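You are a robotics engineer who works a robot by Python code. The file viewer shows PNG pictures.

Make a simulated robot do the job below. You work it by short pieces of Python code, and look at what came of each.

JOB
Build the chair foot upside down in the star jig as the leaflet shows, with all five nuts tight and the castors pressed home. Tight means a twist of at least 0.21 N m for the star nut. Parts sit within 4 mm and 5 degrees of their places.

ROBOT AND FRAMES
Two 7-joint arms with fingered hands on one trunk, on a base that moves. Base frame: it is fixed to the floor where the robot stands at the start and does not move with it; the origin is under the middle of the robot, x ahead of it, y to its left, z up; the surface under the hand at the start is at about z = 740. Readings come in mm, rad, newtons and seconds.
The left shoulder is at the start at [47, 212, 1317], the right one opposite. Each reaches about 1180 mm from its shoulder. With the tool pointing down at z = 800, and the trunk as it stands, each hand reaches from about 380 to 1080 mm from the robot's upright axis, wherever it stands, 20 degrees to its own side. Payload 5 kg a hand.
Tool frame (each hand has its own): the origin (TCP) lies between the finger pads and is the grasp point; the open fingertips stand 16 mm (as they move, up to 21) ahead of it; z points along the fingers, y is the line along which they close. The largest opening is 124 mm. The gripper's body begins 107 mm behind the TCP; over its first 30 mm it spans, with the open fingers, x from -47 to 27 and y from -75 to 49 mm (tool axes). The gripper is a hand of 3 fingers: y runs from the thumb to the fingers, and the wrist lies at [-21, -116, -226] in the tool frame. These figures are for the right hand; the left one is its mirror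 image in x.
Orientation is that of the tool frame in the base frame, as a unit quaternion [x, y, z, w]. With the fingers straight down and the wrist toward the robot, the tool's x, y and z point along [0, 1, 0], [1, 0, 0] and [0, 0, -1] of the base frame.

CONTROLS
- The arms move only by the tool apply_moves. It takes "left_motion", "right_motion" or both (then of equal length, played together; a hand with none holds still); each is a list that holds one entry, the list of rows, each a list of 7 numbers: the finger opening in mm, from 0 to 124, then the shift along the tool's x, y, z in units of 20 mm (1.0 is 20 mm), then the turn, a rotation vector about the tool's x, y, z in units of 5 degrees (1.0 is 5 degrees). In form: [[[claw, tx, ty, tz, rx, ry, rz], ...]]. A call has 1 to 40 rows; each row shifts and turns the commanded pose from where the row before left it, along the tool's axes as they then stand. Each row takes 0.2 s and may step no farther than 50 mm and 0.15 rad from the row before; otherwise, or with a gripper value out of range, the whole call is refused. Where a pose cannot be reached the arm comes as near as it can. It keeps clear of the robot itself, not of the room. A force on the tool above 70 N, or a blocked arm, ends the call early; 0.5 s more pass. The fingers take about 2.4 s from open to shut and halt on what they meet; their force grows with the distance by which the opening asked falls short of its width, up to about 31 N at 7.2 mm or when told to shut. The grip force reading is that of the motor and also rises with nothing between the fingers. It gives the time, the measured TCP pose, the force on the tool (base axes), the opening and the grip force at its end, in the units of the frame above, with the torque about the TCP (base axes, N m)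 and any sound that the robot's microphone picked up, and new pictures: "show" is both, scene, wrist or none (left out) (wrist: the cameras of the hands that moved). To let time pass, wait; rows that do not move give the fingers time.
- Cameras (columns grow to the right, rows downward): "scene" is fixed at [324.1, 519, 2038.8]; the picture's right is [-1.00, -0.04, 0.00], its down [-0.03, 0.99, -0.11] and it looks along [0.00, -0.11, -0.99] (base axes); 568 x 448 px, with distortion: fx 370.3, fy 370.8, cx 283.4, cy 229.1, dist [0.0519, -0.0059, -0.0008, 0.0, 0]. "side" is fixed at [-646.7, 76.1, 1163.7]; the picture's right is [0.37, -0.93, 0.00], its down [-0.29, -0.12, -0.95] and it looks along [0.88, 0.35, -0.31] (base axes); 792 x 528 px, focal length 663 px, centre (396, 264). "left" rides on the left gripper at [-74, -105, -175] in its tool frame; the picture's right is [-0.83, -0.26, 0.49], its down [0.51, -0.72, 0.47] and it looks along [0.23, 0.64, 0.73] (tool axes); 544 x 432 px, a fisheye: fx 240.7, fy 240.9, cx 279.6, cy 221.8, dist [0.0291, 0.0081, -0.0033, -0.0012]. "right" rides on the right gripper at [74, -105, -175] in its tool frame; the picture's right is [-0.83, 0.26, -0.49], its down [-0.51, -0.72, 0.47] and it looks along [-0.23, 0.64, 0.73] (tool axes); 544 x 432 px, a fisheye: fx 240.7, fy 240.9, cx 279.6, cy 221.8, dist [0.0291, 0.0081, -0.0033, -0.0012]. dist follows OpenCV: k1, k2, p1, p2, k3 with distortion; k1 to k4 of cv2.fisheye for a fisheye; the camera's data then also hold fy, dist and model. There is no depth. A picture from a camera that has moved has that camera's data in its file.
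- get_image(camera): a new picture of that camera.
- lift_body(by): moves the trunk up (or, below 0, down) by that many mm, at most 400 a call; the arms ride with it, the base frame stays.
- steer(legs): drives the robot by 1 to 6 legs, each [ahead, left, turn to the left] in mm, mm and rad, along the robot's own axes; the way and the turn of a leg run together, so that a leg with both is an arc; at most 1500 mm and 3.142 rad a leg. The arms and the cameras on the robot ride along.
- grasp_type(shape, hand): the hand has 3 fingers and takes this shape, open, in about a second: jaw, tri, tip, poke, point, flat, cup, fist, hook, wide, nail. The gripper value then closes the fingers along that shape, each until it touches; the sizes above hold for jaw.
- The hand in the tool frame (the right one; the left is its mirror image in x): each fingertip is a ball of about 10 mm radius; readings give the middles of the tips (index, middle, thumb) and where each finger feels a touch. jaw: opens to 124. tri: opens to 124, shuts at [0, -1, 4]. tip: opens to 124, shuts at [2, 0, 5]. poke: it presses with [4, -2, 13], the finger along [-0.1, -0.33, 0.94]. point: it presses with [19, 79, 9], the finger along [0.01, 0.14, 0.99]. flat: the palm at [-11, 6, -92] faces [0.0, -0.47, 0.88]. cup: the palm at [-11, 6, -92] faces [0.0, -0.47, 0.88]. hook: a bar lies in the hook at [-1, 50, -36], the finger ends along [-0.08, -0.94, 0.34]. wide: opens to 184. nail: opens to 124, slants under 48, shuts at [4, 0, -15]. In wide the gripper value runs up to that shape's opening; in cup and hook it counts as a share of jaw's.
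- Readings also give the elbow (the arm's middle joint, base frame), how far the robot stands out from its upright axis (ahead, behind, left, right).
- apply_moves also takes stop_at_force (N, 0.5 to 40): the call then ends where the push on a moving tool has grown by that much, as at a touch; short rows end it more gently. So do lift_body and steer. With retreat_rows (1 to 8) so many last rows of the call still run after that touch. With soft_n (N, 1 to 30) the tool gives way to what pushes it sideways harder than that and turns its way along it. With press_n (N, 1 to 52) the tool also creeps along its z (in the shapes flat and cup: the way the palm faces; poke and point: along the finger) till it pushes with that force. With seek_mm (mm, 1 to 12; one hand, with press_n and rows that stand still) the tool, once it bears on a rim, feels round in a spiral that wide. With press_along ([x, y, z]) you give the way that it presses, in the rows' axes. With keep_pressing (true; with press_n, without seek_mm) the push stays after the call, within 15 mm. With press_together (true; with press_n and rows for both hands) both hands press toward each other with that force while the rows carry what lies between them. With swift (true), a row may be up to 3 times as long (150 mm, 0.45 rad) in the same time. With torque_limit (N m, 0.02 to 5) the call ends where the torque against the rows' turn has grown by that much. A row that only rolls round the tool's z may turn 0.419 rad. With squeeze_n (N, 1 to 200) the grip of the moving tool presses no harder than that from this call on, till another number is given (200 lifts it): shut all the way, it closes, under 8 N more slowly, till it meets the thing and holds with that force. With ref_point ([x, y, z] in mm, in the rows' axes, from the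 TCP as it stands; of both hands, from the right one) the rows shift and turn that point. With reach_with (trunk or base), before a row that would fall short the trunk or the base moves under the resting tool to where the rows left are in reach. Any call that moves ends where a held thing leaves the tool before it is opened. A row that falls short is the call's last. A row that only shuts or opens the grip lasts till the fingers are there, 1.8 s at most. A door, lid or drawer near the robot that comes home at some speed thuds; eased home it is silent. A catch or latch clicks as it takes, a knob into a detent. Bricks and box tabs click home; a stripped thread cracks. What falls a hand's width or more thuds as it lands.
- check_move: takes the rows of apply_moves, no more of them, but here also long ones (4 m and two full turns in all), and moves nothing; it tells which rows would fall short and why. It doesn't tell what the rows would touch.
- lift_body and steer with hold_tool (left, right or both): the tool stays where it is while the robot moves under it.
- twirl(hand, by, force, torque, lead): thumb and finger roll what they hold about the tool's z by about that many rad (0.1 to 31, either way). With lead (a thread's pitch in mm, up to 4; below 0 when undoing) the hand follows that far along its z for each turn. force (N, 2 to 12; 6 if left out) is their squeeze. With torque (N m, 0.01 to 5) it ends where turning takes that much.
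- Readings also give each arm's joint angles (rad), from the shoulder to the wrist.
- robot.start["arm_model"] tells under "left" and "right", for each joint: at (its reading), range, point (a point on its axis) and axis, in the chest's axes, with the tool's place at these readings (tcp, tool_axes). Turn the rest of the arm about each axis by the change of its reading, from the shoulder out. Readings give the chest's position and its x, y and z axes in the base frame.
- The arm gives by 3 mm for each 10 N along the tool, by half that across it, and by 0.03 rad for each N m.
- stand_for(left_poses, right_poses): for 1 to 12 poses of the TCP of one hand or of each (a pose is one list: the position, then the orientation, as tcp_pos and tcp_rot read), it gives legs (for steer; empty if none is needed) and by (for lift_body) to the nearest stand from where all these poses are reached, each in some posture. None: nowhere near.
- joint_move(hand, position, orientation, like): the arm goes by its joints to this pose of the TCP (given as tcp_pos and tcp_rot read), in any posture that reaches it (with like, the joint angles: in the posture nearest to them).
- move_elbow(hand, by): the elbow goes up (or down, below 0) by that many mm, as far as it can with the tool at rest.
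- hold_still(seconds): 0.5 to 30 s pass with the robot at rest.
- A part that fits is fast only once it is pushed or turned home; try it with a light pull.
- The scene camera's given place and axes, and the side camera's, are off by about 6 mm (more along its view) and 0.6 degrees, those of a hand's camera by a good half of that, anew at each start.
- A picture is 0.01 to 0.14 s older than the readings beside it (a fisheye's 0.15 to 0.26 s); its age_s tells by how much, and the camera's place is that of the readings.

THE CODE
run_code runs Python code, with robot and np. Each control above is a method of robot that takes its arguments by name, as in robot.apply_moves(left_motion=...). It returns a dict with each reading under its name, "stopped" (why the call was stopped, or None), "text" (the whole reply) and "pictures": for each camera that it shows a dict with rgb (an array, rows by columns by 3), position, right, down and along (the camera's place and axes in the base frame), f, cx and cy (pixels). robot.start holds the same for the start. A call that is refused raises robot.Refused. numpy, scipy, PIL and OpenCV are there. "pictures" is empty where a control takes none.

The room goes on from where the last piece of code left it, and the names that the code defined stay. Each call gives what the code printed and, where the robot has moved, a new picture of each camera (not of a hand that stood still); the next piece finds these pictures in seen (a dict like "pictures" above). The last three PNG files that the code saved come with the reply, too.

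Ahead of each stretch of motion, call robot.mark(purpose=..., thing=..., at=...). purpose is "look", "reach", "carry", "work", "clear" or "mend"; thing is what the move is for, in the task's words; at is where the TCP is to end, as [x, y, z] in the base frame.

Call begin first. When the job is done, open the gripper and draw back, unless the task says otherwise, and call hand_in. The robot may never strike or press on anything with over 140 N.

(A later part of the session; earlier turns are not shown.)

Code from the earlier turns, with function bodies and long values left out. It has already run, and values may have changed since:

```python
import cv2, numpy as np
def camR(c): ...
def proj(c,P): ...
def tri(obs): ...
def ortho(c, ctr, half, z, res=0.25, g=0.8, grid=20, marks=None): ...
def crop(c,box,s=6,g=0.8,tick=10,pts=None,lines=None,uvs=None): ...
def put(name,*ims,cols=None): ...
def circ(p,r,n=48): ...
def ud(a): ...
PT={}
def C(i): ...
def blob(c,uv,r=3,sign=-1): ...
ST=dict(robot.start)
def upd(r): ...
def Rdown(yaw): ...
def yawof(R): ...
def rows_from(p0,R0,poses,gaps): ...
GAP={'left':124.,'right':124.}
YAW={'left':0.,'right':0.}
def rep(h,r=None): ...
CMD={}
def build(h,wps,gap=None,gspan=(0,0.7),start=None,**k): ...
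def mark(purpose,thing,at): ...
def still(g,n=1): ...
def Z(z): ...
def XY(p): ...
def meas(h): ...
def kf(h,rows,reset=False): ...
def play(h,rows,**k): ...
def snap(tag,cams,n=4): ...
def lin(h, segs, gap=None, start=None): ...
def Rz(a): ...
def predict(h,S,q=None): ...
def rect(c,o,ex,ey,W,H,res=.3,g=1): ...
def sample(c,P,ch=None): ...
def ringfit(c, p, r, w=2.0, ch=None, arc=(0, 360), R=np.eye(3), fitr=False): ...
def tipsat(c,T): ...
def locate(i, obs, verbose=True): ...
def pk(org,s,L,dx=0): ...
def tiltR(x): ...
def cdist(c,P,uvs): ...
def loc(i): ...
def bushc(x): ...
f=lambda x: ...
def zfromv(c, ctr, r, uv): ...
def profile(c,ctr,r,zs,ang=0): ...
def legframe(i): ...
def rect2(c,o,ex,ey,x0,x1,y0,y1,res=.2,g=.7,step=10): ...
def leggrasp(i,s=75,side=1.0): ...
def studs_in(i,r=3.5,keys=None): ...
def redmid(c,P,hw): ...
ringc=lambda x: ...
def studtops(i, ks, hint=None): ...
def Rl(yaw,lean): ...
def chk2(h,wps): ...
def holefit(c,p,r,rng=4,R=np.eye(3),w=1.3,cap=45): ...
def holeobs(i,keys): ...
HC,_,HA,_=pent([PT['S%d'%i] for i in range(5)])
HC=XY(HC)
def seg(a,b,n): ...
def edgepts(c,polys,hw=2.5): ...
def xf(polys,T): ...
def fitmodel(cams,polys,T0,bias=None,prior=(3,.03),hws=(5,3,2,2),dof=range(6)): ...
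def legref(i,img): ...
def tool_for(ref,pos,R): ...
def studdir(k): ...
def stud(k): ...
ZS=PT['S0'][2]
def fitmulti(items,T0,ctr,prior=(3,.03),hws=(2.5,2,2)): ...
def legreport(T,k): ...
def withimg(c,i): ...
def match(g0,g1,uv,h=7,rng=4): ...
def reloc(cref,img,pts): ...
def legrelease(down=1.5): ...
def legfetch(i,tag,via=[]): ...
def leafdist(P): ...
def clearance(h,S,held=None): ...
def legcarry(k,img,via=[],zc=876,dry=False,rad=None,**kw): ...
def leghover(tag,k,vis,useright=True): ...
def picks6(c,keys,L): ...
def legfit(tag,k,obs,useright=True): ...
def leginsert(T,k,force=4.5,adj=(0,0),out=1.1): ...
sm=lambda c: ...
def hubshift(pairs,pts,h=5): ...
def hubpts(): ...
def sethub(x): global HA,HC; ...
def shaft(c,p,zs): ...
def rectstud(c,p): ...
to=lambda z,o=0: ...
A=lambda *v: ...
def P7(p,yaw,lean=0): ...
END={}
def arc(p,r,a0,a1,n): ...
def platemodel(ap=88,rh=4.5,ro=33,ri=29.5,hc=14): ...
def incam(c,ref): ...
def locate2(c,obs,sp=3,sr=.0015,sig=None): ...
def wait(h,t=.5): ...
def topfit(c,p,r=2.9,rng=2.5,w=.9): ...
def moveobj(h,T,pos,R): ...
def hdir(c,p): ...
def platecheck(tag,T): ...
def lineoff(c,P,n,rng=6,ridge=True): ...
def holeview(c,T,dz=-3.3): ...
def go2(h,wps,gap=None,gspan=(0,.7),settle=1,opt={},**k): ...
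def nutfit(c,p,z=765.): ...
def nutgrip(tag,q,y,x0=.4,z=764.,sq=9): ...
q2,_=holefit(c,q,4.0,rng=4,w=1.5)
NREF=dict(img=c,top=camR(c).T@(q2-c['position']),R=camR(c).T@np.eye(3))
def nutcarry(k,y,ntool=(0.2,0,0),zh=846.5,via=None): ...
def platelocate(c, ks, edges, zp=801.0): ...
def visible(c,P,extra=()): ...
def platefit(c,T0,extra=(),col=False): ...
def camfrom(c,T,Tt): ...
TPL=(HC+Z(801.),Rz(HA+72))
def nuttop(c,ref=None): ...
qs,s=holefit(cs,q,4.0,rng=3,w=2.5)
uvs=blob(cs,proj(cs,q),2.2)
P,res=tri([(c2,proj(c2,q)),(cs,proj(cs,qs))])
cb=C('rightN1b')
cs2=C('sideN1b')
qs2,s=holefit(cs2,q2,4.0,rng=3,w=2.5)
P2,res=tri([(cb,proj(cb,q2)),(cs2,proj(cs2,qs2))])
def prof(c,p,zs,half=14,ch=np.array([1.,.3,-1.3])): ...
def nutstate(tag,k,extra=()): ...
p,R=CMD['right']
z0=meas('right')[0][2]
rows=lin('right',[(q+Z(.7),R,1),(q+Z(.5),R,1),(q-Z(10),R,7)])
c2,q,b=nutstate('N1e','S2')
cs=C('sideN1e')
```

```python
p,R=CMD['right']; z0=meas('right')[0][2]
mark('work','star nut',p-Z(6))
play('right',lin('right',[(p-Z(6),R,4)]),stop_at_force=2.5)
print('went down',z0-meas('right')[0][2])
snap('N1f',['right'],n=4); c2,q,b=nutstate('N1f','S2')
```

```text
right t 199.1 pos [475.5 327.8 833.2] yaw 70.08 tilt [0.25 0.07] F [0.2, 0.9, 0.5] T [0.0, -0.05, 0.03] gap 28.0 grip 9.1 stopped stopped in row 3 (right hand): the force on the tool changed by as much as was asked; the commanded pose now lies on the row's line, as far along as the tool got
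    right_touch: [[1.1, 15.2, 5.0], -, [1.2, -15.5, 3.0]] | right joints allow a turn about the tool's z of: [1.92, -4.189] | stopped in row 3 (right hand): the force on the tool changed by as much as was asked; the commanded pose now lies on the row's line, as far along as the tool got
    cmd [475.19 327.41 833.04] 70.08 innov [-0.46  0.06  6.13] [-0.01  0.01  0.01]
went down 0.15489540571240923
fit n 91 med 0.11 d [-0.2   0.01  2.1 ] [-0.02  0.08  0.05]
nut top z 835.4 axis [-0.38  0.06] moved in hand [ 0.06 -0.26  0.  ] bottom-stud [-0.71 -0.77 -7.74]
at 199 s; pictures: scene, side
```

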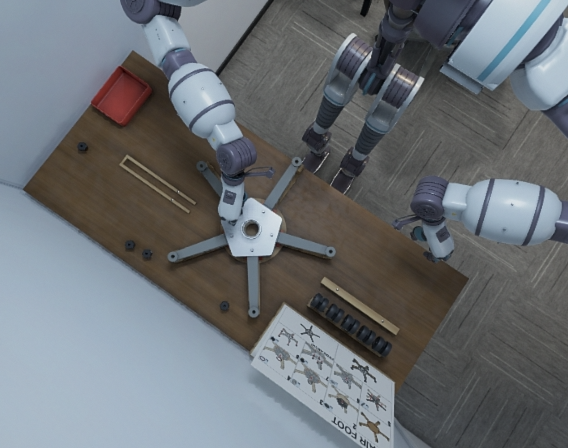

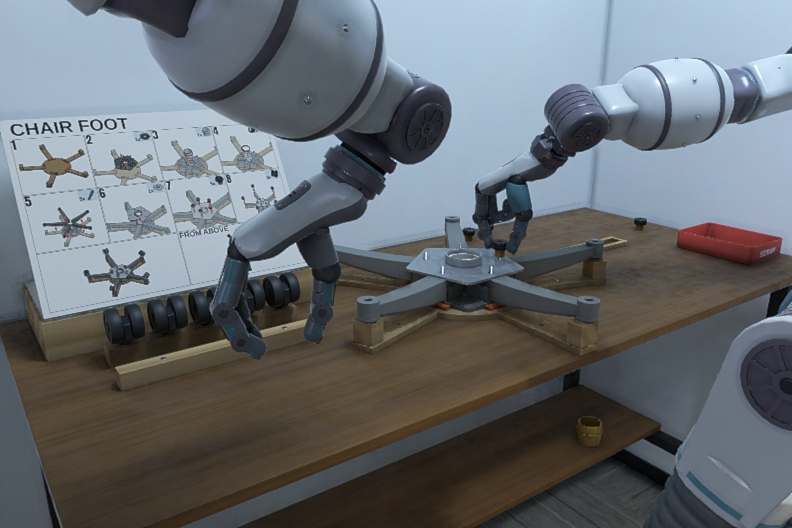

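```python
def tw(by,torque=.32,lead=1.25,force=None):
    k={} if force is None else dict(force=force)
    r=upd(robot.twirl(hand='right',by=by,torque=torque,lead=lead,**k)); GAP['right']=ST['right_finger_gap']; kf('right',[],.02)
    y=yawof(CMD['right'][1]); YAW['right']+=(y-YAW['right']+180)%360-180
    rep('right',r); print(ST['right_fingertips']); return r
r=tw(12.6); print(r['text'][-600:])
snap('N1g',['right','side'],n=4)
def nutz(tag,k,extra=()):
    c=C('right'+tag); T=platefit(c,TPL,extra); c2=camfrom(c,T,TPL); sp=stud(k)[0]+[-.6,-.6,0]
    zs=np.arange(824,840,.25); a=np.linspace(0,2*np.pi,24,endpoint=False); u=np.stack([np.cos(a),np.sin(a),0*a],-1)
    sc=[np.mean(sample(c2,sp+Z(z)+5.5*u)-sample(c2,sp+Z(z)+2.5*u)) for z in zs]; z=zs[int(np.argmax(sc))]
    q,s=holefit(c2,sp+Z(z),4.0,rng=2,w=1.5); print('nut top z',z,'resid',q-sp-Z(z),round(s,1)); return c2,z
nutz('N1f','S2'); c2,z=nutz('N1g','S2'); cs=C('sideN1g')
put('a.png',crop(cs,(480,226,520,266),20,g=.6,lines=[circ(stud('S2')[0]+Z(z),4),circ(stud('S2')[0]+Z(801),8)]),crop(c2,(250,245,305,300),14,lines=[circ(stud('S2')[0]+Z(z),4)]))
```

```text
right t 239.0 pos [476.2 327.6 831.7] yaw 69.96 tilt [0.25 0.07] F [-0.5, -1.0, 0.4] T [0.02, 0.03, 0.02] gap 29.1 grip 0.1 stopped None
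    fingers rolled: 12.601 | strokes: 20
[[10.4, 25.9, 5.2], [-12.9, -3.6, -61.0], [-9.5, -25.9, 4.2]]
st_force: [-0.5, -1.0, 0.4]
right_torque: [0.02, 0.03, 0.02]
right_finger_gap: 29.1
right_grip_force: 0.1
right_shape: tip
right_fingertips: [[10.4, 25.9, 5.2], [-12.9, -3.6, -61.0], [-9.5, -25.9, 4.2]]
right_joint angles: [0.84, 0.885, -1.312, 2.096, 0.311, -1.122, 1.115]
right_elbow: [678.7, -164.4, 1127.3]
trunk travel left (down, up): [-558.0, 6.0]
robot x, y, heading: [88.0, -50.1, 0.996]
stands out: [586.0, 260.0, 760.0, 644.0]
chest position: [79.8, -59.0, 1377.6]
chest axes: [[0.5397, 0.8298, -0.1417], [-0.8383, 0.5452, 0.0], [0.0772, 0.1188, 0.9899]]
fingers rolled: 12.601
strokes: 20
fit n 91 med 0.11 d [-0.2   0.01  2.1 ] [-0.02  0.08  0.05]
nut top z 834.25 resid [0.05 0.05 0.  ] 5.4
fit n 91 med 0.12 d [0.09 0.05 2.82] [-0.02  0.08  0.05]
nut top z 830.5 resid [-0.09  0.14  0.  ] 5.5
at 239 s; pictures: scene, right, side, a.png
```

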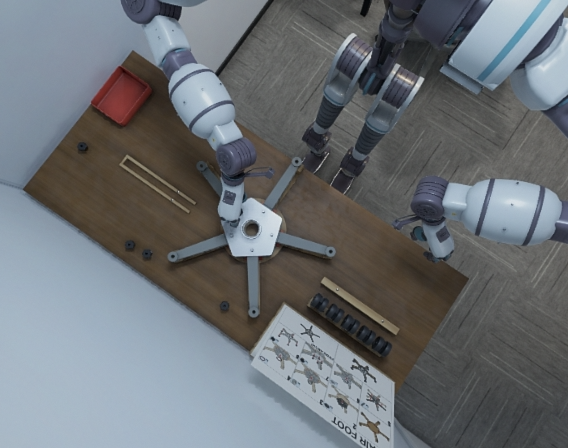

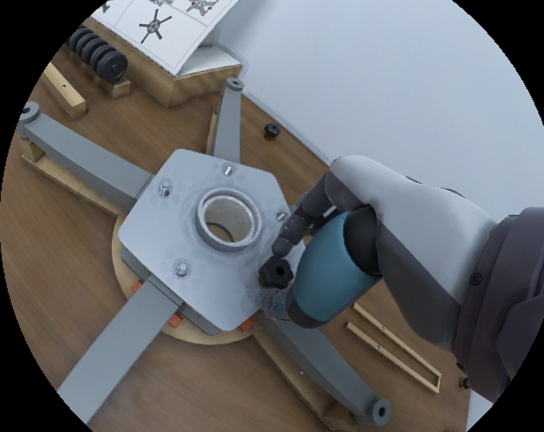

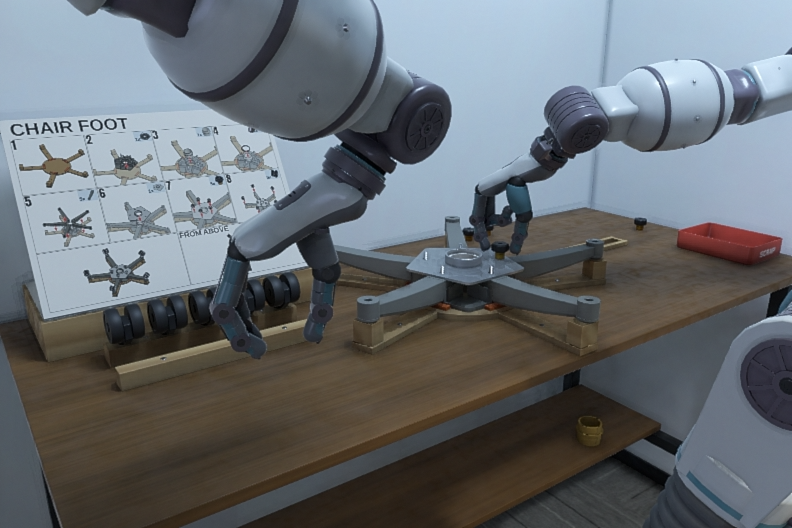

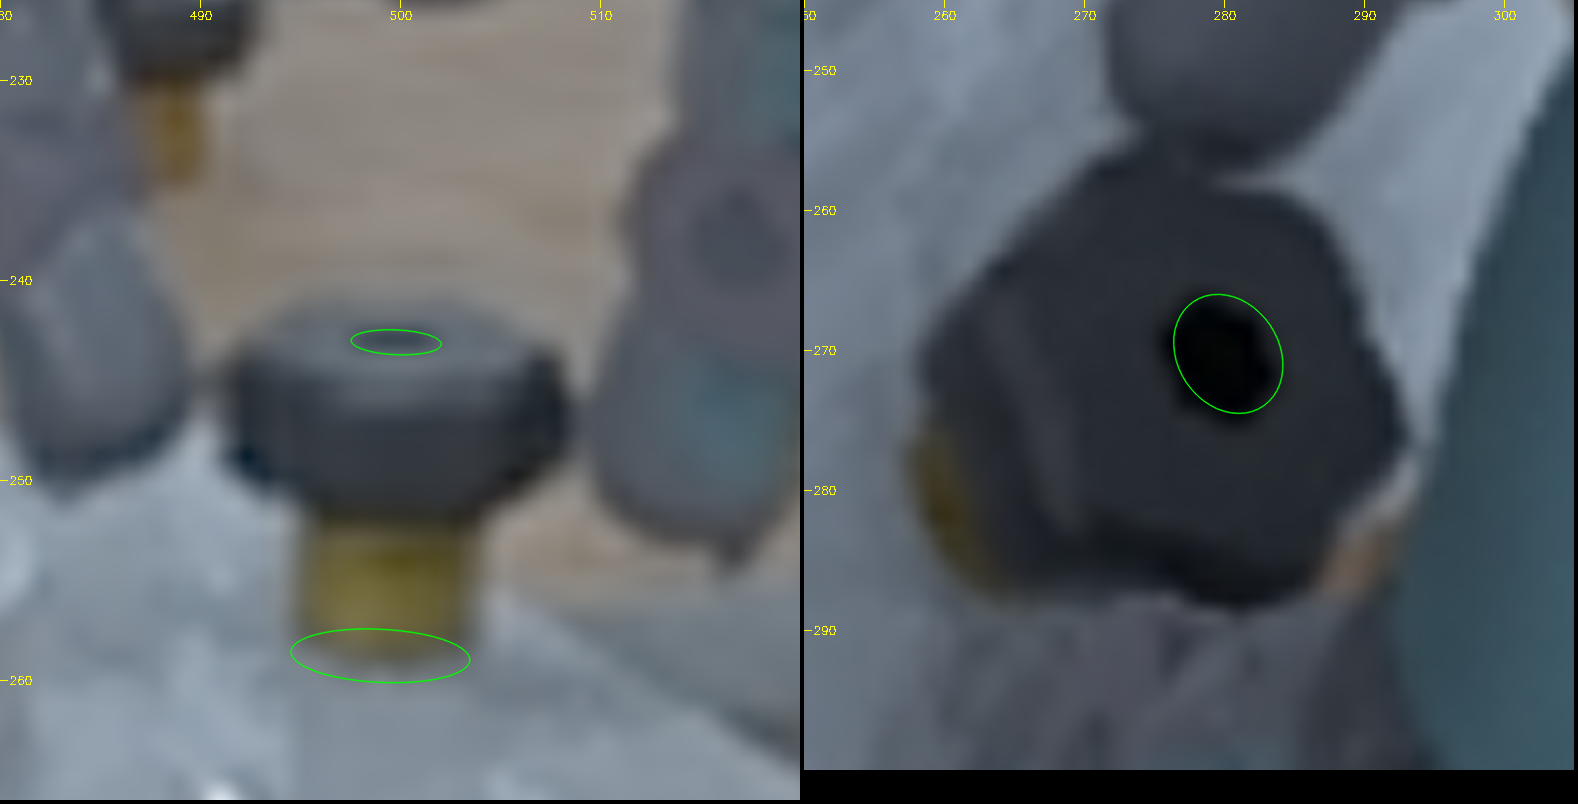

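```python
r=tw(12.6,lead=1.9)
print([l for l in r['text'].split('\n') if not l.startswith(('left','right_','chest','trunk','robot','stands'))])
snap('N1h',['right','side'],n=4)
c2,z=nutz('N1h','S2'); cs=C('sideN1h')
put('a.png',crop(cs,(480,226,520,266),20,g=.6,lines=[circ(stud('S2')[0]+Z(z),4),circ(stud('S2')[0]+Z(801),8)]),crop(c2,(250,245,305,300),14,lines=[circ(stud('S2')[0]+Z(z),4)]))
```

```text
right t 306.0 pos [472.1 317.  824.3] yaw 19.54 tilt [ 0.14 -0.8 ] F [-0.7, 0.5, 0.2] T [0.0, -0.02, 0.03] gap 52.9 grip 0.1 stopped None
    left_mean force: [-0.02, 0.14, -0.1] | right_mean force: [0.52, -1.99, 0.34] | fingers rolled: 12.078 | strokes: 17
[[0.1, 36.2, 5.0], [-13.3, -3.8, -56.5], [0.3, -37.4, 2.5]]
['t: 306.0', 'fingers rolled: 12.078', 'strokes: 17']
fit n 104 med 0.12 d [-2.27  0.03  2.47] [ 0.05  0.06 -0.67]
nut top z 829.0 resid [0.01 0.2  0.  ] 5.7
at 306 s; pictures: scene, right, side, a.png
```

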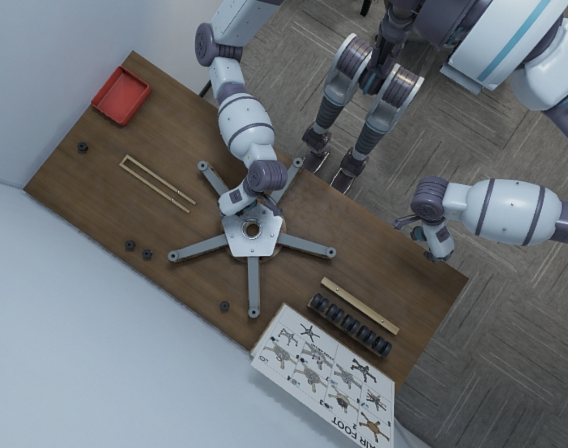

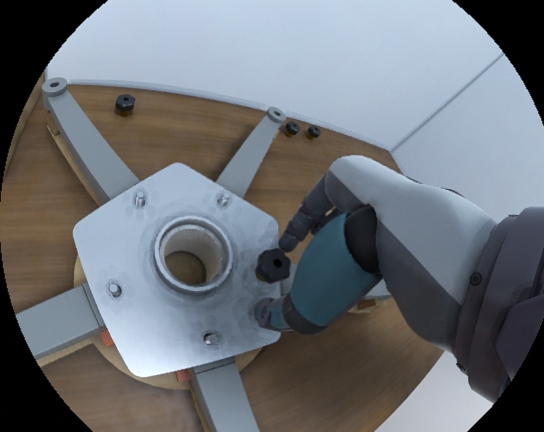

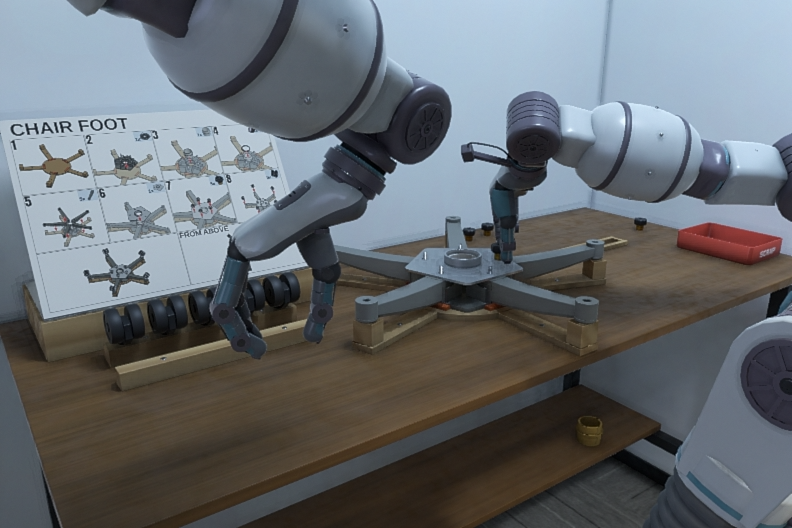

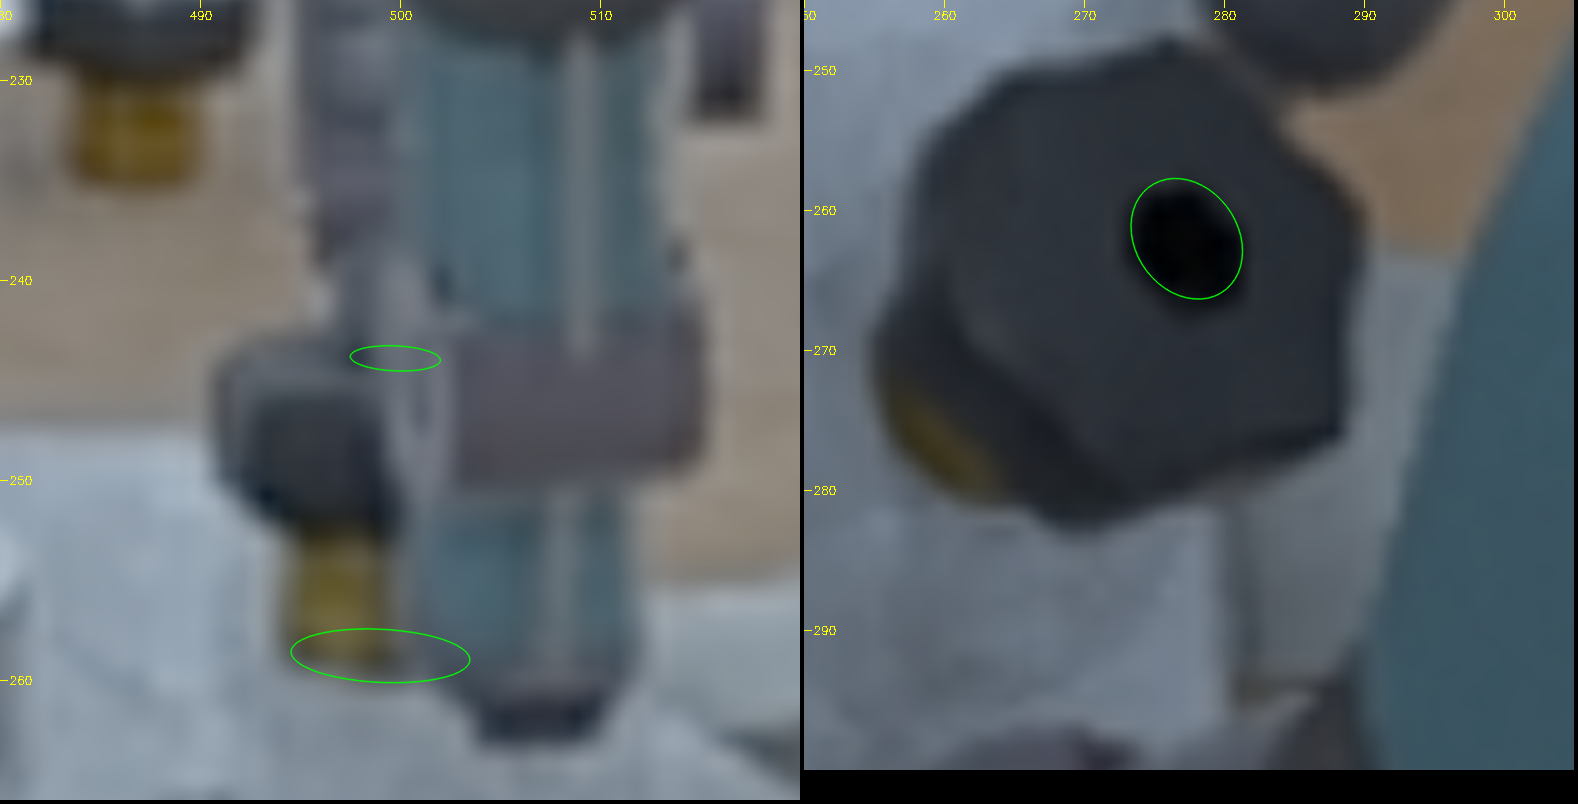

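```python
print(r['text']); print({k:v for k,v in r.items() if not k.startswith(('left','right','chest'))and k not in('text','pictures')})
snap('N1h',['scene'],n=6)
hp=[HC+Z(801)+ud(HA+36+72*i)*104 for i in range(5)]+[stud(k)[0]+Z(812) for k in ['S0','S4','S3']]+[HC+Z(816)+ud(a)*31 for a in (100,190)]
x=hubshift([(C('sideN1a'),C('sideN1h')),(C('sceneN1a'),C('sceneN1h'))],hp)
for k in END:
    out=[]
    for cn in ['side','scene']:
        c0,c1=C(cn+'N1a'),C(cn+'N1h'); d,s=match(sm(c0),sm(c1),proj(c0,END[k]),h=7,rng=4); out.append((cn,np.round(d,2).tolist(),round(float(s),2)))
    print(k,out)
put('a.png',crop(C('sideN1a'),(340,225,620,360),5),crop(C('sideN1h'),(340,225,620,360),5),cols=1)
```

```text
t: 306.0
left_tcp_pos: [-106.3, 420.5, 883.5]
left_tcp_rot: [-0.359, 0.933, 0.004, 0.001]
left_wrist_force: [-0.3, 1.3, -0.5]
left_mean force: [-0.02, 0.14, -0.1]
left_torque: [0.0, 0.0, -0.01]
left_finger_gap: 40.5
left_grip_force: 0.1
left_shape: jaw
left_fingertips: [[-8.4, 29.8, 5.0], [15.7, 30.4, 4.6], [0.2, -32.1, 3.6]]
left_joint angles: [1.232, 1.408, -1.972, 2.487, 0.44, -1.717, 2.634]
left_elbow: [-431.4, 404.3, 1311.6]
right_tcp_pos: [472.1, 317.0, 824.3]
right_tcp_rot: [0.577, 0.817, -0.005, 0.005]
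right_wrist_force: [-0.7, 0.5, 0.2]
right_mean force: [0.52, -1.99, 0.34]
right_torque: [0.0, -0.02, 0.03]
right_finger_gap: 52.9
right_grip_force: 0.1
right_shape: tip
right_fingertips: [[0.1, 36.2, 5.0], [-13.3, -3.8, -56.5], [0.3, -37.4, 2.5]]
right_joint angles: [0.468, 0.522, -0.88, 2.049, -0.066, -1.824, 1.489]
right_elbow: [533.9, -140.4, 972.4]
trunk travel left (down, up): [-558.0, 6.0]
robot x, y, heading: [88.0, -50.1, 0.996]
stands out: [580.0, 260.0, 760.0, 518.0]
chest position: [80.0, -58.8, 1377.3]
chest axes: [[0.5396, 0.8297, -0.143], [-0.8383, 0.5452, 0.0], [0.078, 0.1199, 0.9897]]
fingers rolled: 12.078
strokes: 17
{'stopped': None, 't': 306.0, 'trunk travel left (down, up)': [-558.0, 6.0], 'robot x, y, heading': [88.0, -50.1, 0.996], 'stands out': [580.0, 260.0, 760.0, 518.0], 'fingers rolled': 12.078, 'strokes': 17}
hub shift [-1.64  0.93 -0.54] 16 0.10215827972888292
S0 [('side', [0.11, -0.1], 1.0), ('scene', [-0.01, 0.35], 1.0)]
S1 [('side', [0.77, 0.13], 1.0), ('scene', [0.21, -0.56], 0.99)]
S2 [('side', [-0.41, 0.4], 0.93), ('scene', [1.14, -0.12], 0.93)]
S3 [('side', [-2.65, 0.91], 0.81), ('scene', [1.1, 0.81], 0.92)]
S4 [('side', [-1.7, 0.15], 0.99), ('scene', [0.53, 0.6], 0.99)]
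at 306 s; pictures: a.png
```

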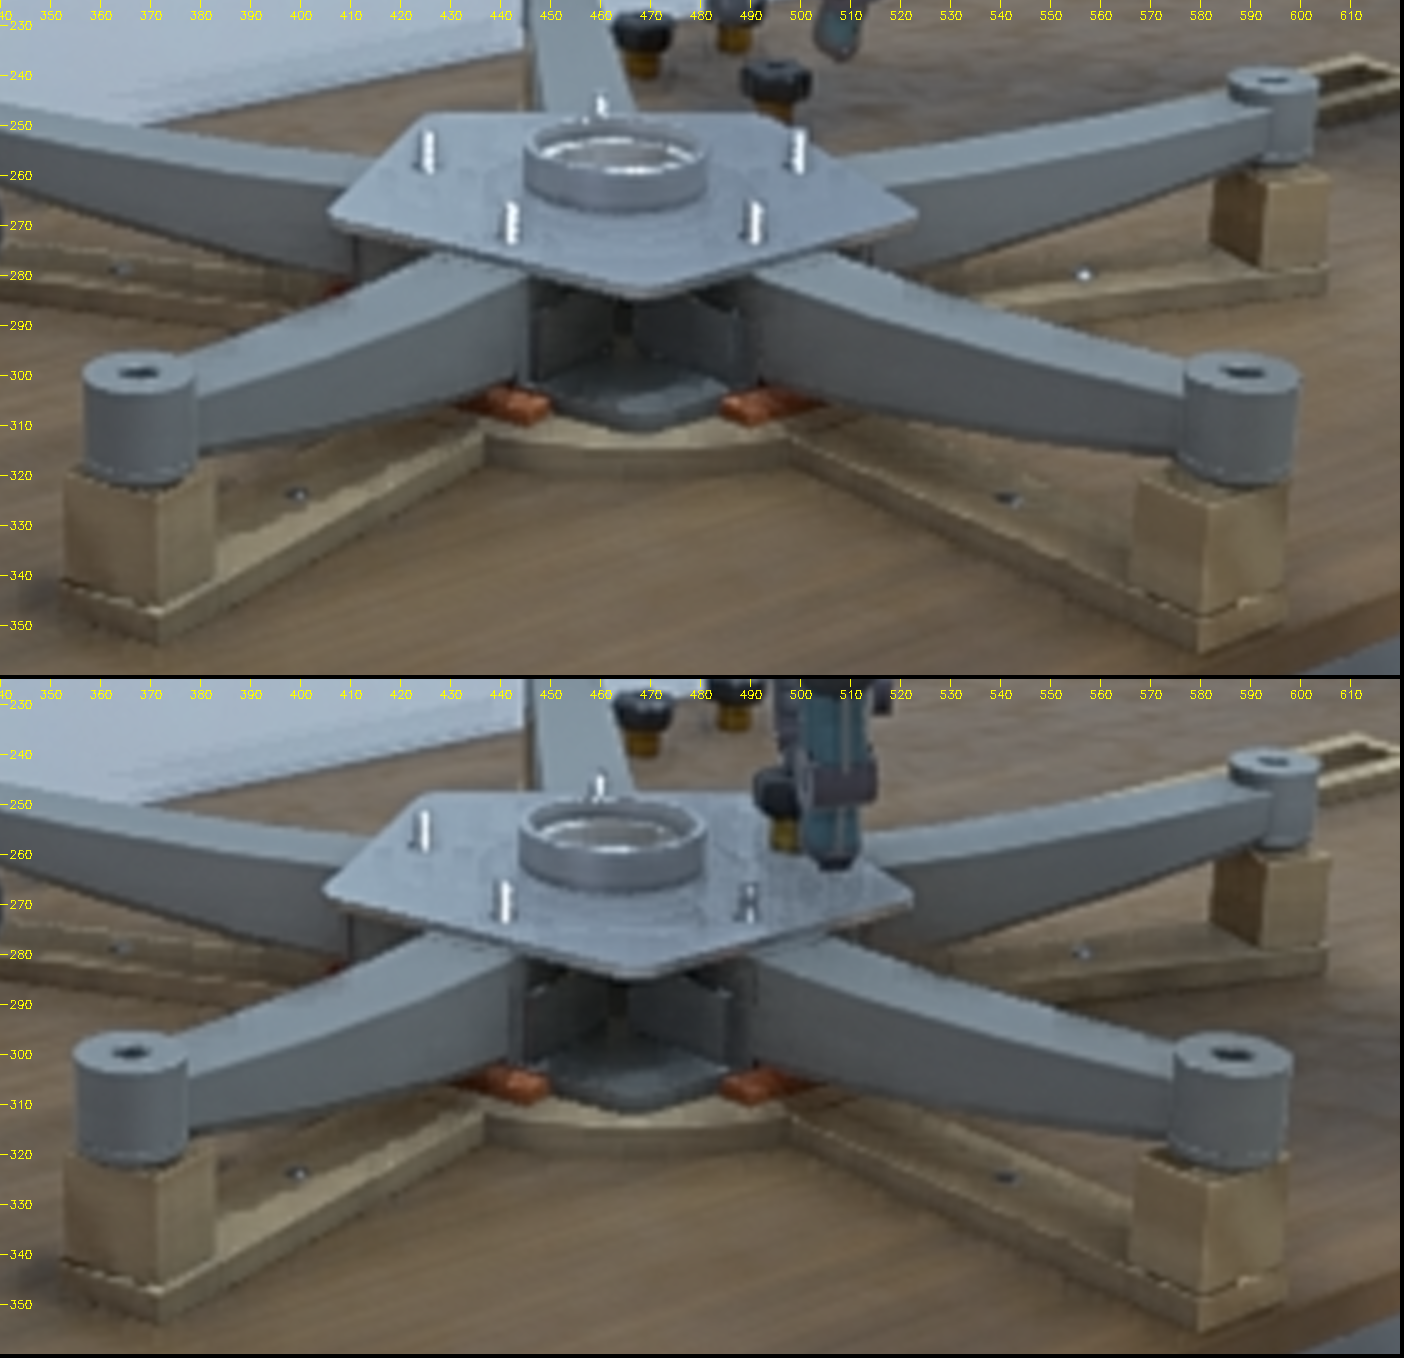

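```python
def movehub(x):
    global HC,HA,TPL
    for k in END: END[k]=HC+Rz(x[2])@(END[k]-HC)+[x[0],x[1],0]
    HC=HC+[x[0],x[1],0]; HA=HA+x[2]; TPL=(HC+Z(801.),Rz(HA+72))
movehub(x)
def nutpos(tag,k,z=829.,extra=()):
    # the seated nut's top centre, in the frame of this picture's camera reading
    c=C('right'+tag); T=platefit(c,TPL,extra); p=T[0]+T[1]@(TPL[1].T@(stud(k)[0]+[-.6,-.6,0]+Z(z)-TPL[0]))
    q,s=holefit(c,p,4.0,rng=2,w=1.5); print('nut top',q,'resid',q-p); return q+(CMD['right'][0]-c['tool'][0])
nq=nutpos('N1h','S2')
y=72; R_=Rdown(y); tg=nq-R_@[1.0,-1.0,-3.0]; print(tg,CMD['right'][0])
mark('mend','star nut',tg)
p,R=CMD['right']
rows=lin('right',[(tg,Rdown(27),1),(tg,R_,3)],gap=44)
t=robot.check_move(right_motion=[rows])['text']; print(t)
play('right',rows+still(44,1))
snap('N1i',['right']); nq=nutpos('N1i','S2'); p,R=CMD['right']; print('nut in tool',R.T@(nq-p))
```

```text
fit n 104 med 0.12 d [-0.63 -0.9   2.47] [ 0.05  0.06 -0.12]
nut top [471.28 326.2  831.37] resid [0.01 0.23 0.  ]
[472.54 326.85 828.37] [472.16 317.79 824.39]
every row is in reach
right fingertips at the last pose, as now bent (base frame): [[484.0, 362.0, 824.0], [484.0, 320.0, 886.0], [461.0, 291.0, 826.0]]
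right t 307.3 pos [473.4 326.5 828.6] yaw 71.94 tilt [ 0.1  -0.13] F [0.8, 0.1, -0.8] T [-0.02, 0.03, 0.04] gap 45.1 grip 0.0 stopped None
    right joints allow a turn about the tool's z of: [1.222, -4.014]
    cmd [472.93 326.87 828.4 ] 71.94 innov [0.77 0.05 0.07] [-0.11 -0.08 -0.11]
fit n 89 med 0.10 d [-2.02 -2.42  3.22] [0.05 0.87 1.86]
nut top [472.04 325.89 831.49] resid [-0.1  -0.11  0.  ]
nut in tool [ 0.72 -1.28 -3.07]
at 307 s; pictures: scene, right, side
```

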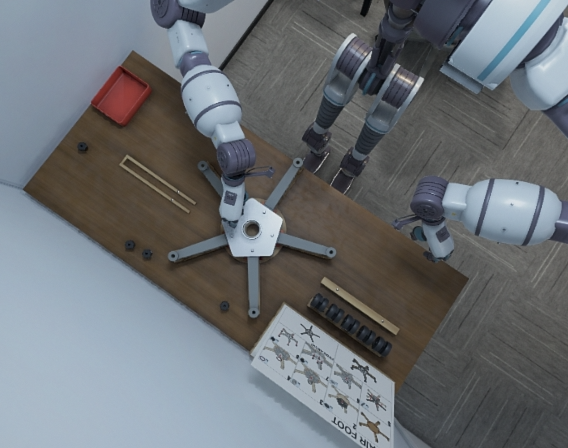

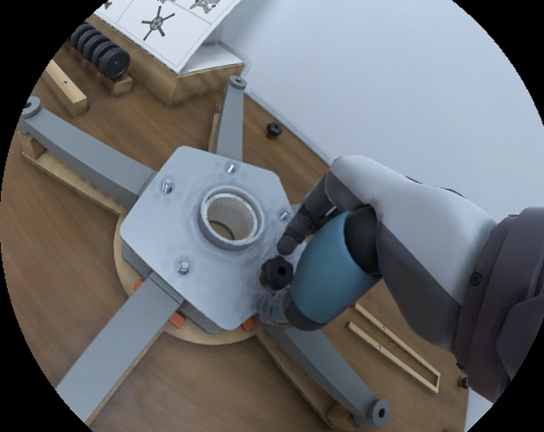

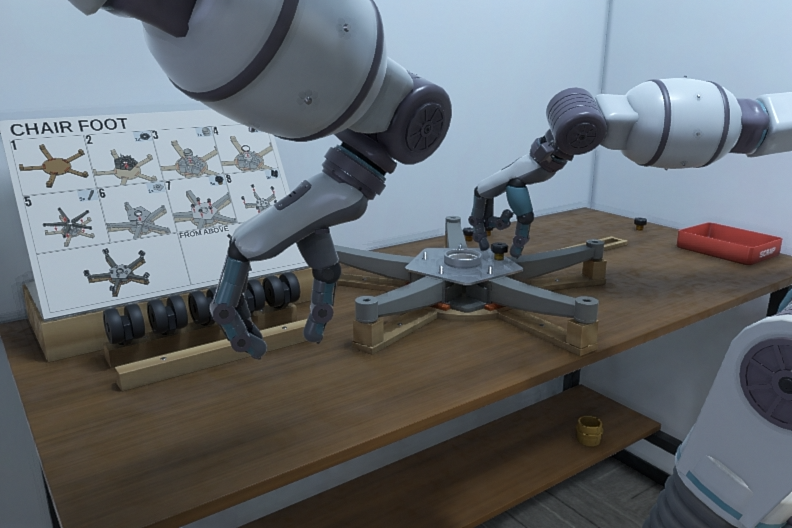

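```python
def tq(n=3,h='right'):
    v=[ST[h+'_torque']]
    for i in range(n): upd(robot.hold_still(seconds=.5)); v.append(ST[h+'_torque'])
    v=np.array(v); print('   Tz',v[:,2],'mean %.3f'%v[:,2].mean(),'F',ST.get(h+'_mean force'),'tips',ST[h+'_fingertips'],'touch',ST.get(h+'_touch'),'grip',ST[h+'_grip_force']); return v[:,2].mean()
def lobe(c,q):
    # turn of the hexagonal socket, deg mod 60
    a=np.linspace(0,2*np.pi,72,endpoint=False); u=np.stack([np.cos(a),np.sin(a),0*a],-1)
    v=sum(sample(c,q+r*u) for r in (3.6,4.0,4.4,4.8)); z=(-v*np.exp(6j*a)).sum(); return np.degrees(np.angle(z))/6%60,abs(z)/72
def nutlook(tag,p=None):
    snap(tag,['right'],n=8); c=C('right'+tag); tp,tR=c['tool']; q,s=holefit(c,tp+tR@[.8,-1.2,-3],4.0,rng=4,w=1.5); l=lobe(c,q); print('   nut in tool',tR.T@(q-tp),'socket angle %.1f (%.1f)'%l); return c,q
mark('work','star nut',CMD['right'][0])
play('right',still(0,1)+still(0,2),squeeze_n=200); tq(1); c,q=nutlook('t0'); ims=[ortho(c,q,28,q[2],res=.125,grid=0,g=.5)]
def turn(deg,n=2,lim=.33,ax=(.8,-1.2,0),g=None):
    g=GAP['right'] if g is None else g; p,R=CMD['right']; o=p+R@np.array(ax,float); poses=[]
    for i in range(1,n+1):
        dR=Rz(-deg*i/n); poses.append((o+dR@(p-o),dR@R))
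    rows=rows_from(p,R,poses,[g]*n)
    return play('right',rows+still(g,1),torque_limit=lim)
for i in range(3):
    r=turn(9,3); t=tq(1); c,q=nutlook('t%d'%(i+1)); ims.append(ortho(c,q,28,q[2],res=.125,grid=0,g=.5))
    if r['stopped'] or abs(t)>.28: break
put('a.png',*ims)
```

```text
right t 309.4 pos [473.6 327.  828.1] yaw 72.05 tilt [-0.02 -0.11] F [0.2, -0.1, 0.1] T [0.01, 0.0, 0.06] gap 24.4 grip 24.9 stopped None
    left_mean force: [0.08, -0.04, 0.03] | right_mean force: [0.15, 0.0, 0.17] | right_touch: [[0.2, 13.8, 5.3], -, [2.2, -15.0, 3.5]] | right joints allow a turn about the tool's z of: [1.222, -4.014]
    cmd [472.97 327.01 828.2 ] 72.05 innov [ 0.11  0.38 -0.57] [-0.06  0.1   0.06]
   Tz [ 0.06 -0.02] mean 0.020 F [-0.22, -0.67, -0.02] tips [[3.9, 19.9, 5.1], [-12.2, -3.3, -69.7], [0.0, -21.6, 3.4]] touch [[2.0, 14.4, 5.2], None, [2.1, -14.7, 2.9]] grip 31.1
   nut in tool [ 0.84 -1.11 -3.  ] socket angle 32.7 (3.3)
right t 310.8 pos [472.6 325.6 827.5] yaw 63.51 tilt [-0.17  0.28] F [0.6, -2.4, 0.5] T [0.03, 0.0, 0.14] gap 21.9 grip 31.3 stopped None
    right_touch: [[2.1, 14.3, 4.8], -, [-0.4, -14.5, 3.0]] | right joints allow a turn about the tool's z of: [1.047, -4.189]
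    cmd [473.17 326.68 827.95] 63.51 innov [ 0.34 -0.64 -1.11] [0.29 0.14 0.59]
   Tz [0.14 0.18] mean 0.160 F [0.34, -0.83, -0.11] tips [[5.3, 20.1, 4.4], [-12.4, -2.9, -72.1], [-3.6, -21.6, 2.7]] touch [[1.5, 14.2, 5.0], None, [0.9, -14.7, 2.5]] grip 30.9
   nut in tool [ 1.14 -0.16 -3.  ] socket angle 30.2 (3.3)
right t 312.5 pos [473.1 326.  827.4] yaw 54.47 tilt [-0.29 -0.15] F [-0.8, -4.3, 0.1] T [-0.07, 0.07, 0.3] gap 22.3 grip 30.9 stopped None
    right_touch: [[-0.2, 13.4, 4.7], -, [2.4, -16.8, 3.3]] | right joints allow a turn about the tool's z of: [0.873, -4.363]
    cmd [473.37 326.5  827.91] 54.47 innov [ 0.58  0.19 -0.22] [-0.04  0.26  0.48]
   Tz [0.3  0.23] mean 0.265 F [0.06, -4.29, 0.27] tips [[3.5, 19.0, 4.5], [-12.4, -2.9, -72.1], [-0.1, -22.5, 3.2]] touch [[1.3, 13.9, 4.6], None, [1.5, -15.3, 3.0]] grip 31.3
   nut in tool [ 1.58 -1.35 -3.  ] socket angle 14.7 (3.5)
right t 313.8 pos [474.2 326.  828.6] yaw 45.70 tilt [-0.26 -0.02] F [-0.4, -3.9, 0.6] T [0.03, 0.01, 0.33] gap 22.3 grip 31.1 stopped None
    right_touch: [[0.7, 13.4, 5.4], -, [2.3, -15.8, 3.1]] | right joints allow a turn about the tool's z of: [0.698, -4.538]
    cmd [473.58 326.23 827.98] 45.70 innov [ 0.88 -0.31  0.38] [0.01 0.25 0.71]
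   Tz [0.33 0.34] mean 0.335 F [-0.36, -3.99, 0.21] tips [[3.5, 19.0, 4.5], [-12.4, -2.9, -72.1], [-0.7, -23.0, 3.1]] touch [[0.8, 13.2, 4.6], None, [2.3, -15.8, 2.8]] grip 31.2
   nut in tool [ 1.66 -0.92 -3.  ] socket angle 3.1 (3.7)
at 314 s; pictures: scene, right, side, a.png
```

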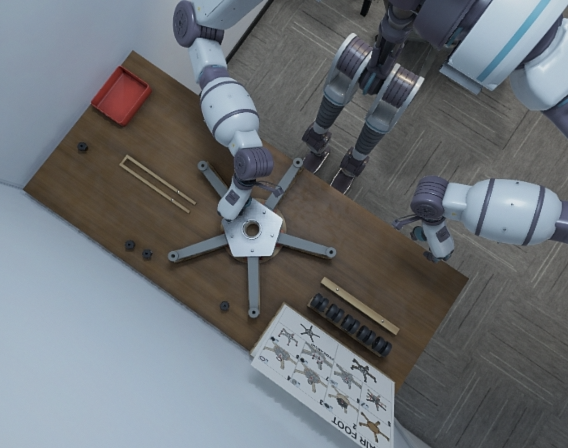

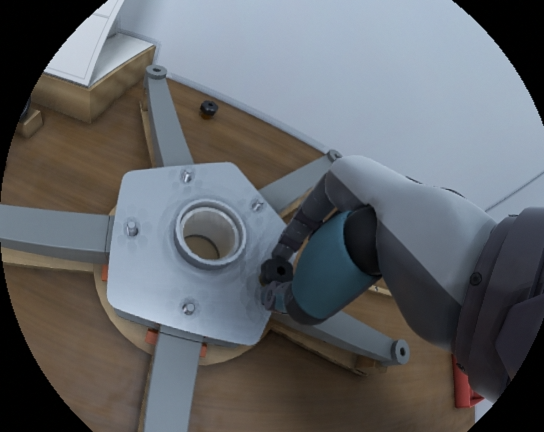

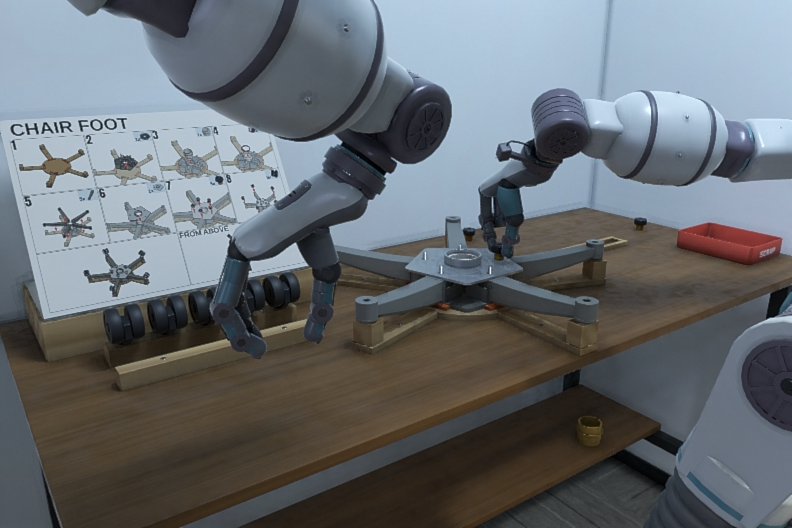

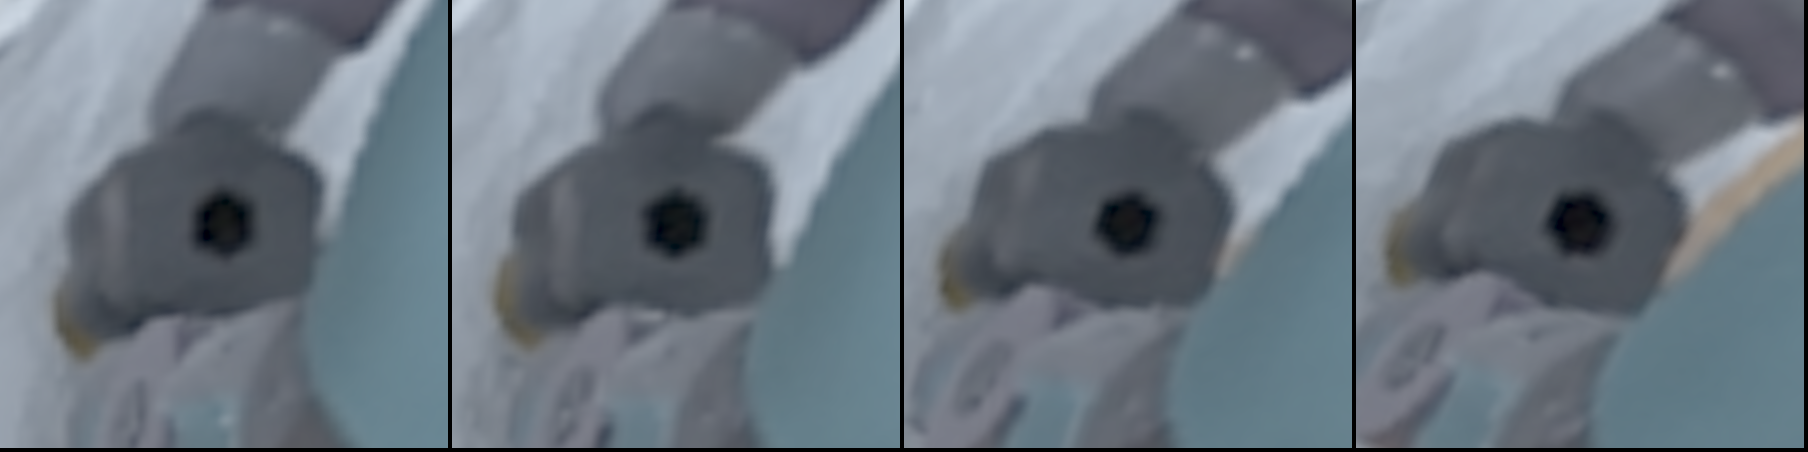

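```python
mark('clear','star nut',CMD['right'][0]+Z(40))
play('right',still(44,1)+still(44,1))
c,q=nutlook('t4'); print(ST['right_elbow'],ST['right_joint angles'])
snap('t4',['side','scene'],n=6)
x=hubshift([(C('sideN1h'),C('sidet4')),(C('sceneN1h'),C('scenet4'))],hp)
put('a.png',ortho(c,q,28,q[2],res=.125,grid=0,g=.5),crop(C('sidet4'),(480,226,520,266),12,g=.6))
```

```text
right t 316.3 pos [474.1 326.  828.4] yaw 45.70 tilt [-0.26 -0.02] F [-0.3, -0.4, 0.5] T [-0.02, 0.0, 0.0] gap 44.8 grip 0.1 stopped None
    left_mean force: [-0.01, 0.1, -0.05] | right_mean force: [-0.04, -0.62, -0.6] | right joints allow a turn about the tool's z of: [0.698, -4.538]
    cmd [473.55 326.09 828.04] 45.70 innov [-0.13 -0.56  0.24] [0.02 0.23 0.78]
   nut in tool [ 1.54 -0.74 -3.  ] socket angle 7.1 (4.1)
[587.7, -173.7, 1017.2] [0.506, 0.672, -0.927, 2.1, 0.091, -1.496, 1.215]
hub shift [ 0.14  0.04 -0.06] 18 0.043268518761692576
at 316 s; pictures: scene, right, side, a.png
```

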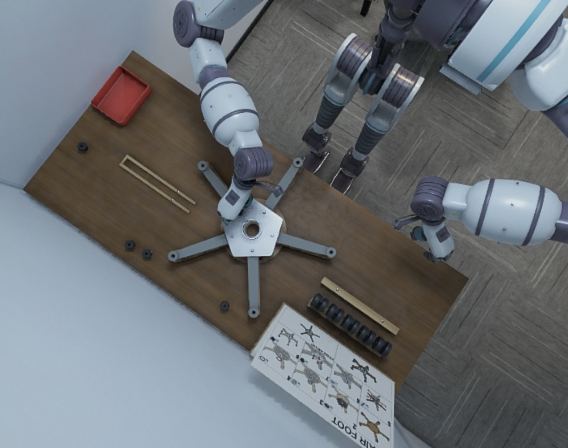

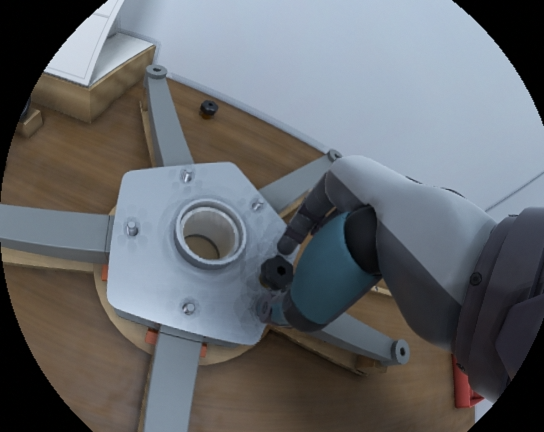

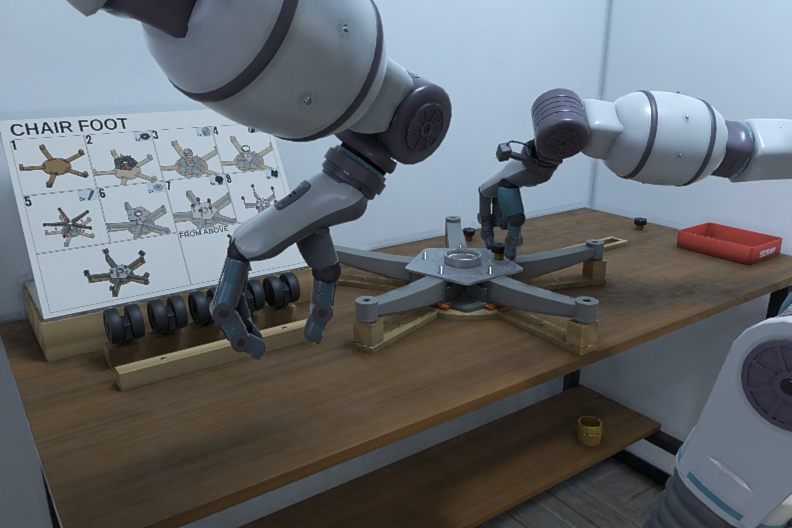

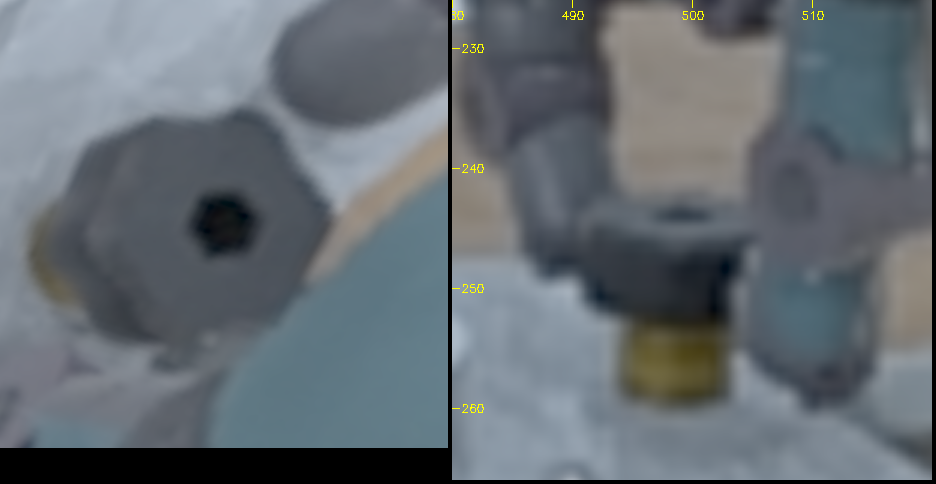

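```python
movehub(x)
c=C('rightN1a'); q,va=nutfit(c,PT['N1'],767.5); print(lobe(c,q))
c=C('rightP2'); q,va=nutfit(c,PT['N3'],767.5); print(lobe(c,q))
c=C('rightN1a'); q,va=nutfit(c,PT['N0'],767.5)
c=C('rightN1h'); q,va=nutfit(c,PT['N0'],767.5)
NT=np.array([1.1,-1.3,-3.5])
def nutreach(k,y,via=(),zt=797):
    p=CMD['right'][0]; y0=YAW['right']; tg=XY(PT[k])-XY(Rdown(y)@NT); d=tg-XY(p); d/=np.linalg.norm(d)
    w=[(XY(p)+Z(868),y0)]+list(via)+[(tg-d*35+Z(862),y),(tg+Z(zt),y)]
    rows,S=build('right',w,44,rad=[22,50,50,40],acc=11); print(clearance('right',S))
    mark('reach','star nut',tg+Z(764))
    return go2('right',w,gap=44,settle=2,acc=11,rad=[22,50,50,40])
nutreach('N0',70)
snap('N0a',['right'],n=6)
c=C('rightN0a'); q,va=nutfit(c,PT['N0'],767.5); print(lobe(c,q))
put('a.png',ortho(c,q,26,767.5,res=.0625,grid=10,g=.55,marks=[q]))
```

```text
nut [725.28 393.12 767.5 ] hole 6.1 R 14.5 amp 0.93 ctr [ 0.1  -0.38] lobe 40.1 valley 10.1
(np.float64(39.493029195446795), np.float64(4.557743638294646))
nut [844.37 442.03 767.5 ] hole 7.3 R 14.6 amp 0.93 ctr [ 0.33 -0.26] lobe 10.3 valley 40.3
(np.float64(11.520627706545023), np.float64(11.61174546719662))
nut [513.99 635.32 767.5 ] hole 6.3 R 14.8 amp 0.50 ctr [ 0.43 -0.76] lobe 49.6 valley 19.6
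nut [512.48 635.43 767.5 ] hole 6.0 R 14.2 amp 0.54 ctr [-0.34 -0.02] lobe 50.2 valley 20.2
{'hand': 114, 'arm': 140, 'wall': 6}
right t 319.4 pos [514.4 639.8 795.7] yaw 69.61 tilt [-0.02 -0.11] F [0.4, -1.3, 0.8] T [0.0, -0.01, -0.02] gap 44.7 grip 0.2 stopped None
    left_mean force: [0.35, -0.22, -0.57] | right_mean force: [0.02, 0.65, 0.2] | right joints allow a turn about the tool's z of: [1.745, -1.396]
    cmd [514.66 638.77 796.9 ] 69.61 innov [ 1.46  1.1  -0.38] [ 0.   -0.02 -0.35]
nut [512.77 636.47 767.5 ] hole 5.8 R 15.0 amp 0.78 ctr [-0.4  -0.52] lobe 52.8 valley 22.8
(np.float64(50.56299209398618), np.float64(3.375655632707815))
at 319 s; pictures: scene, right, side, a.png
```

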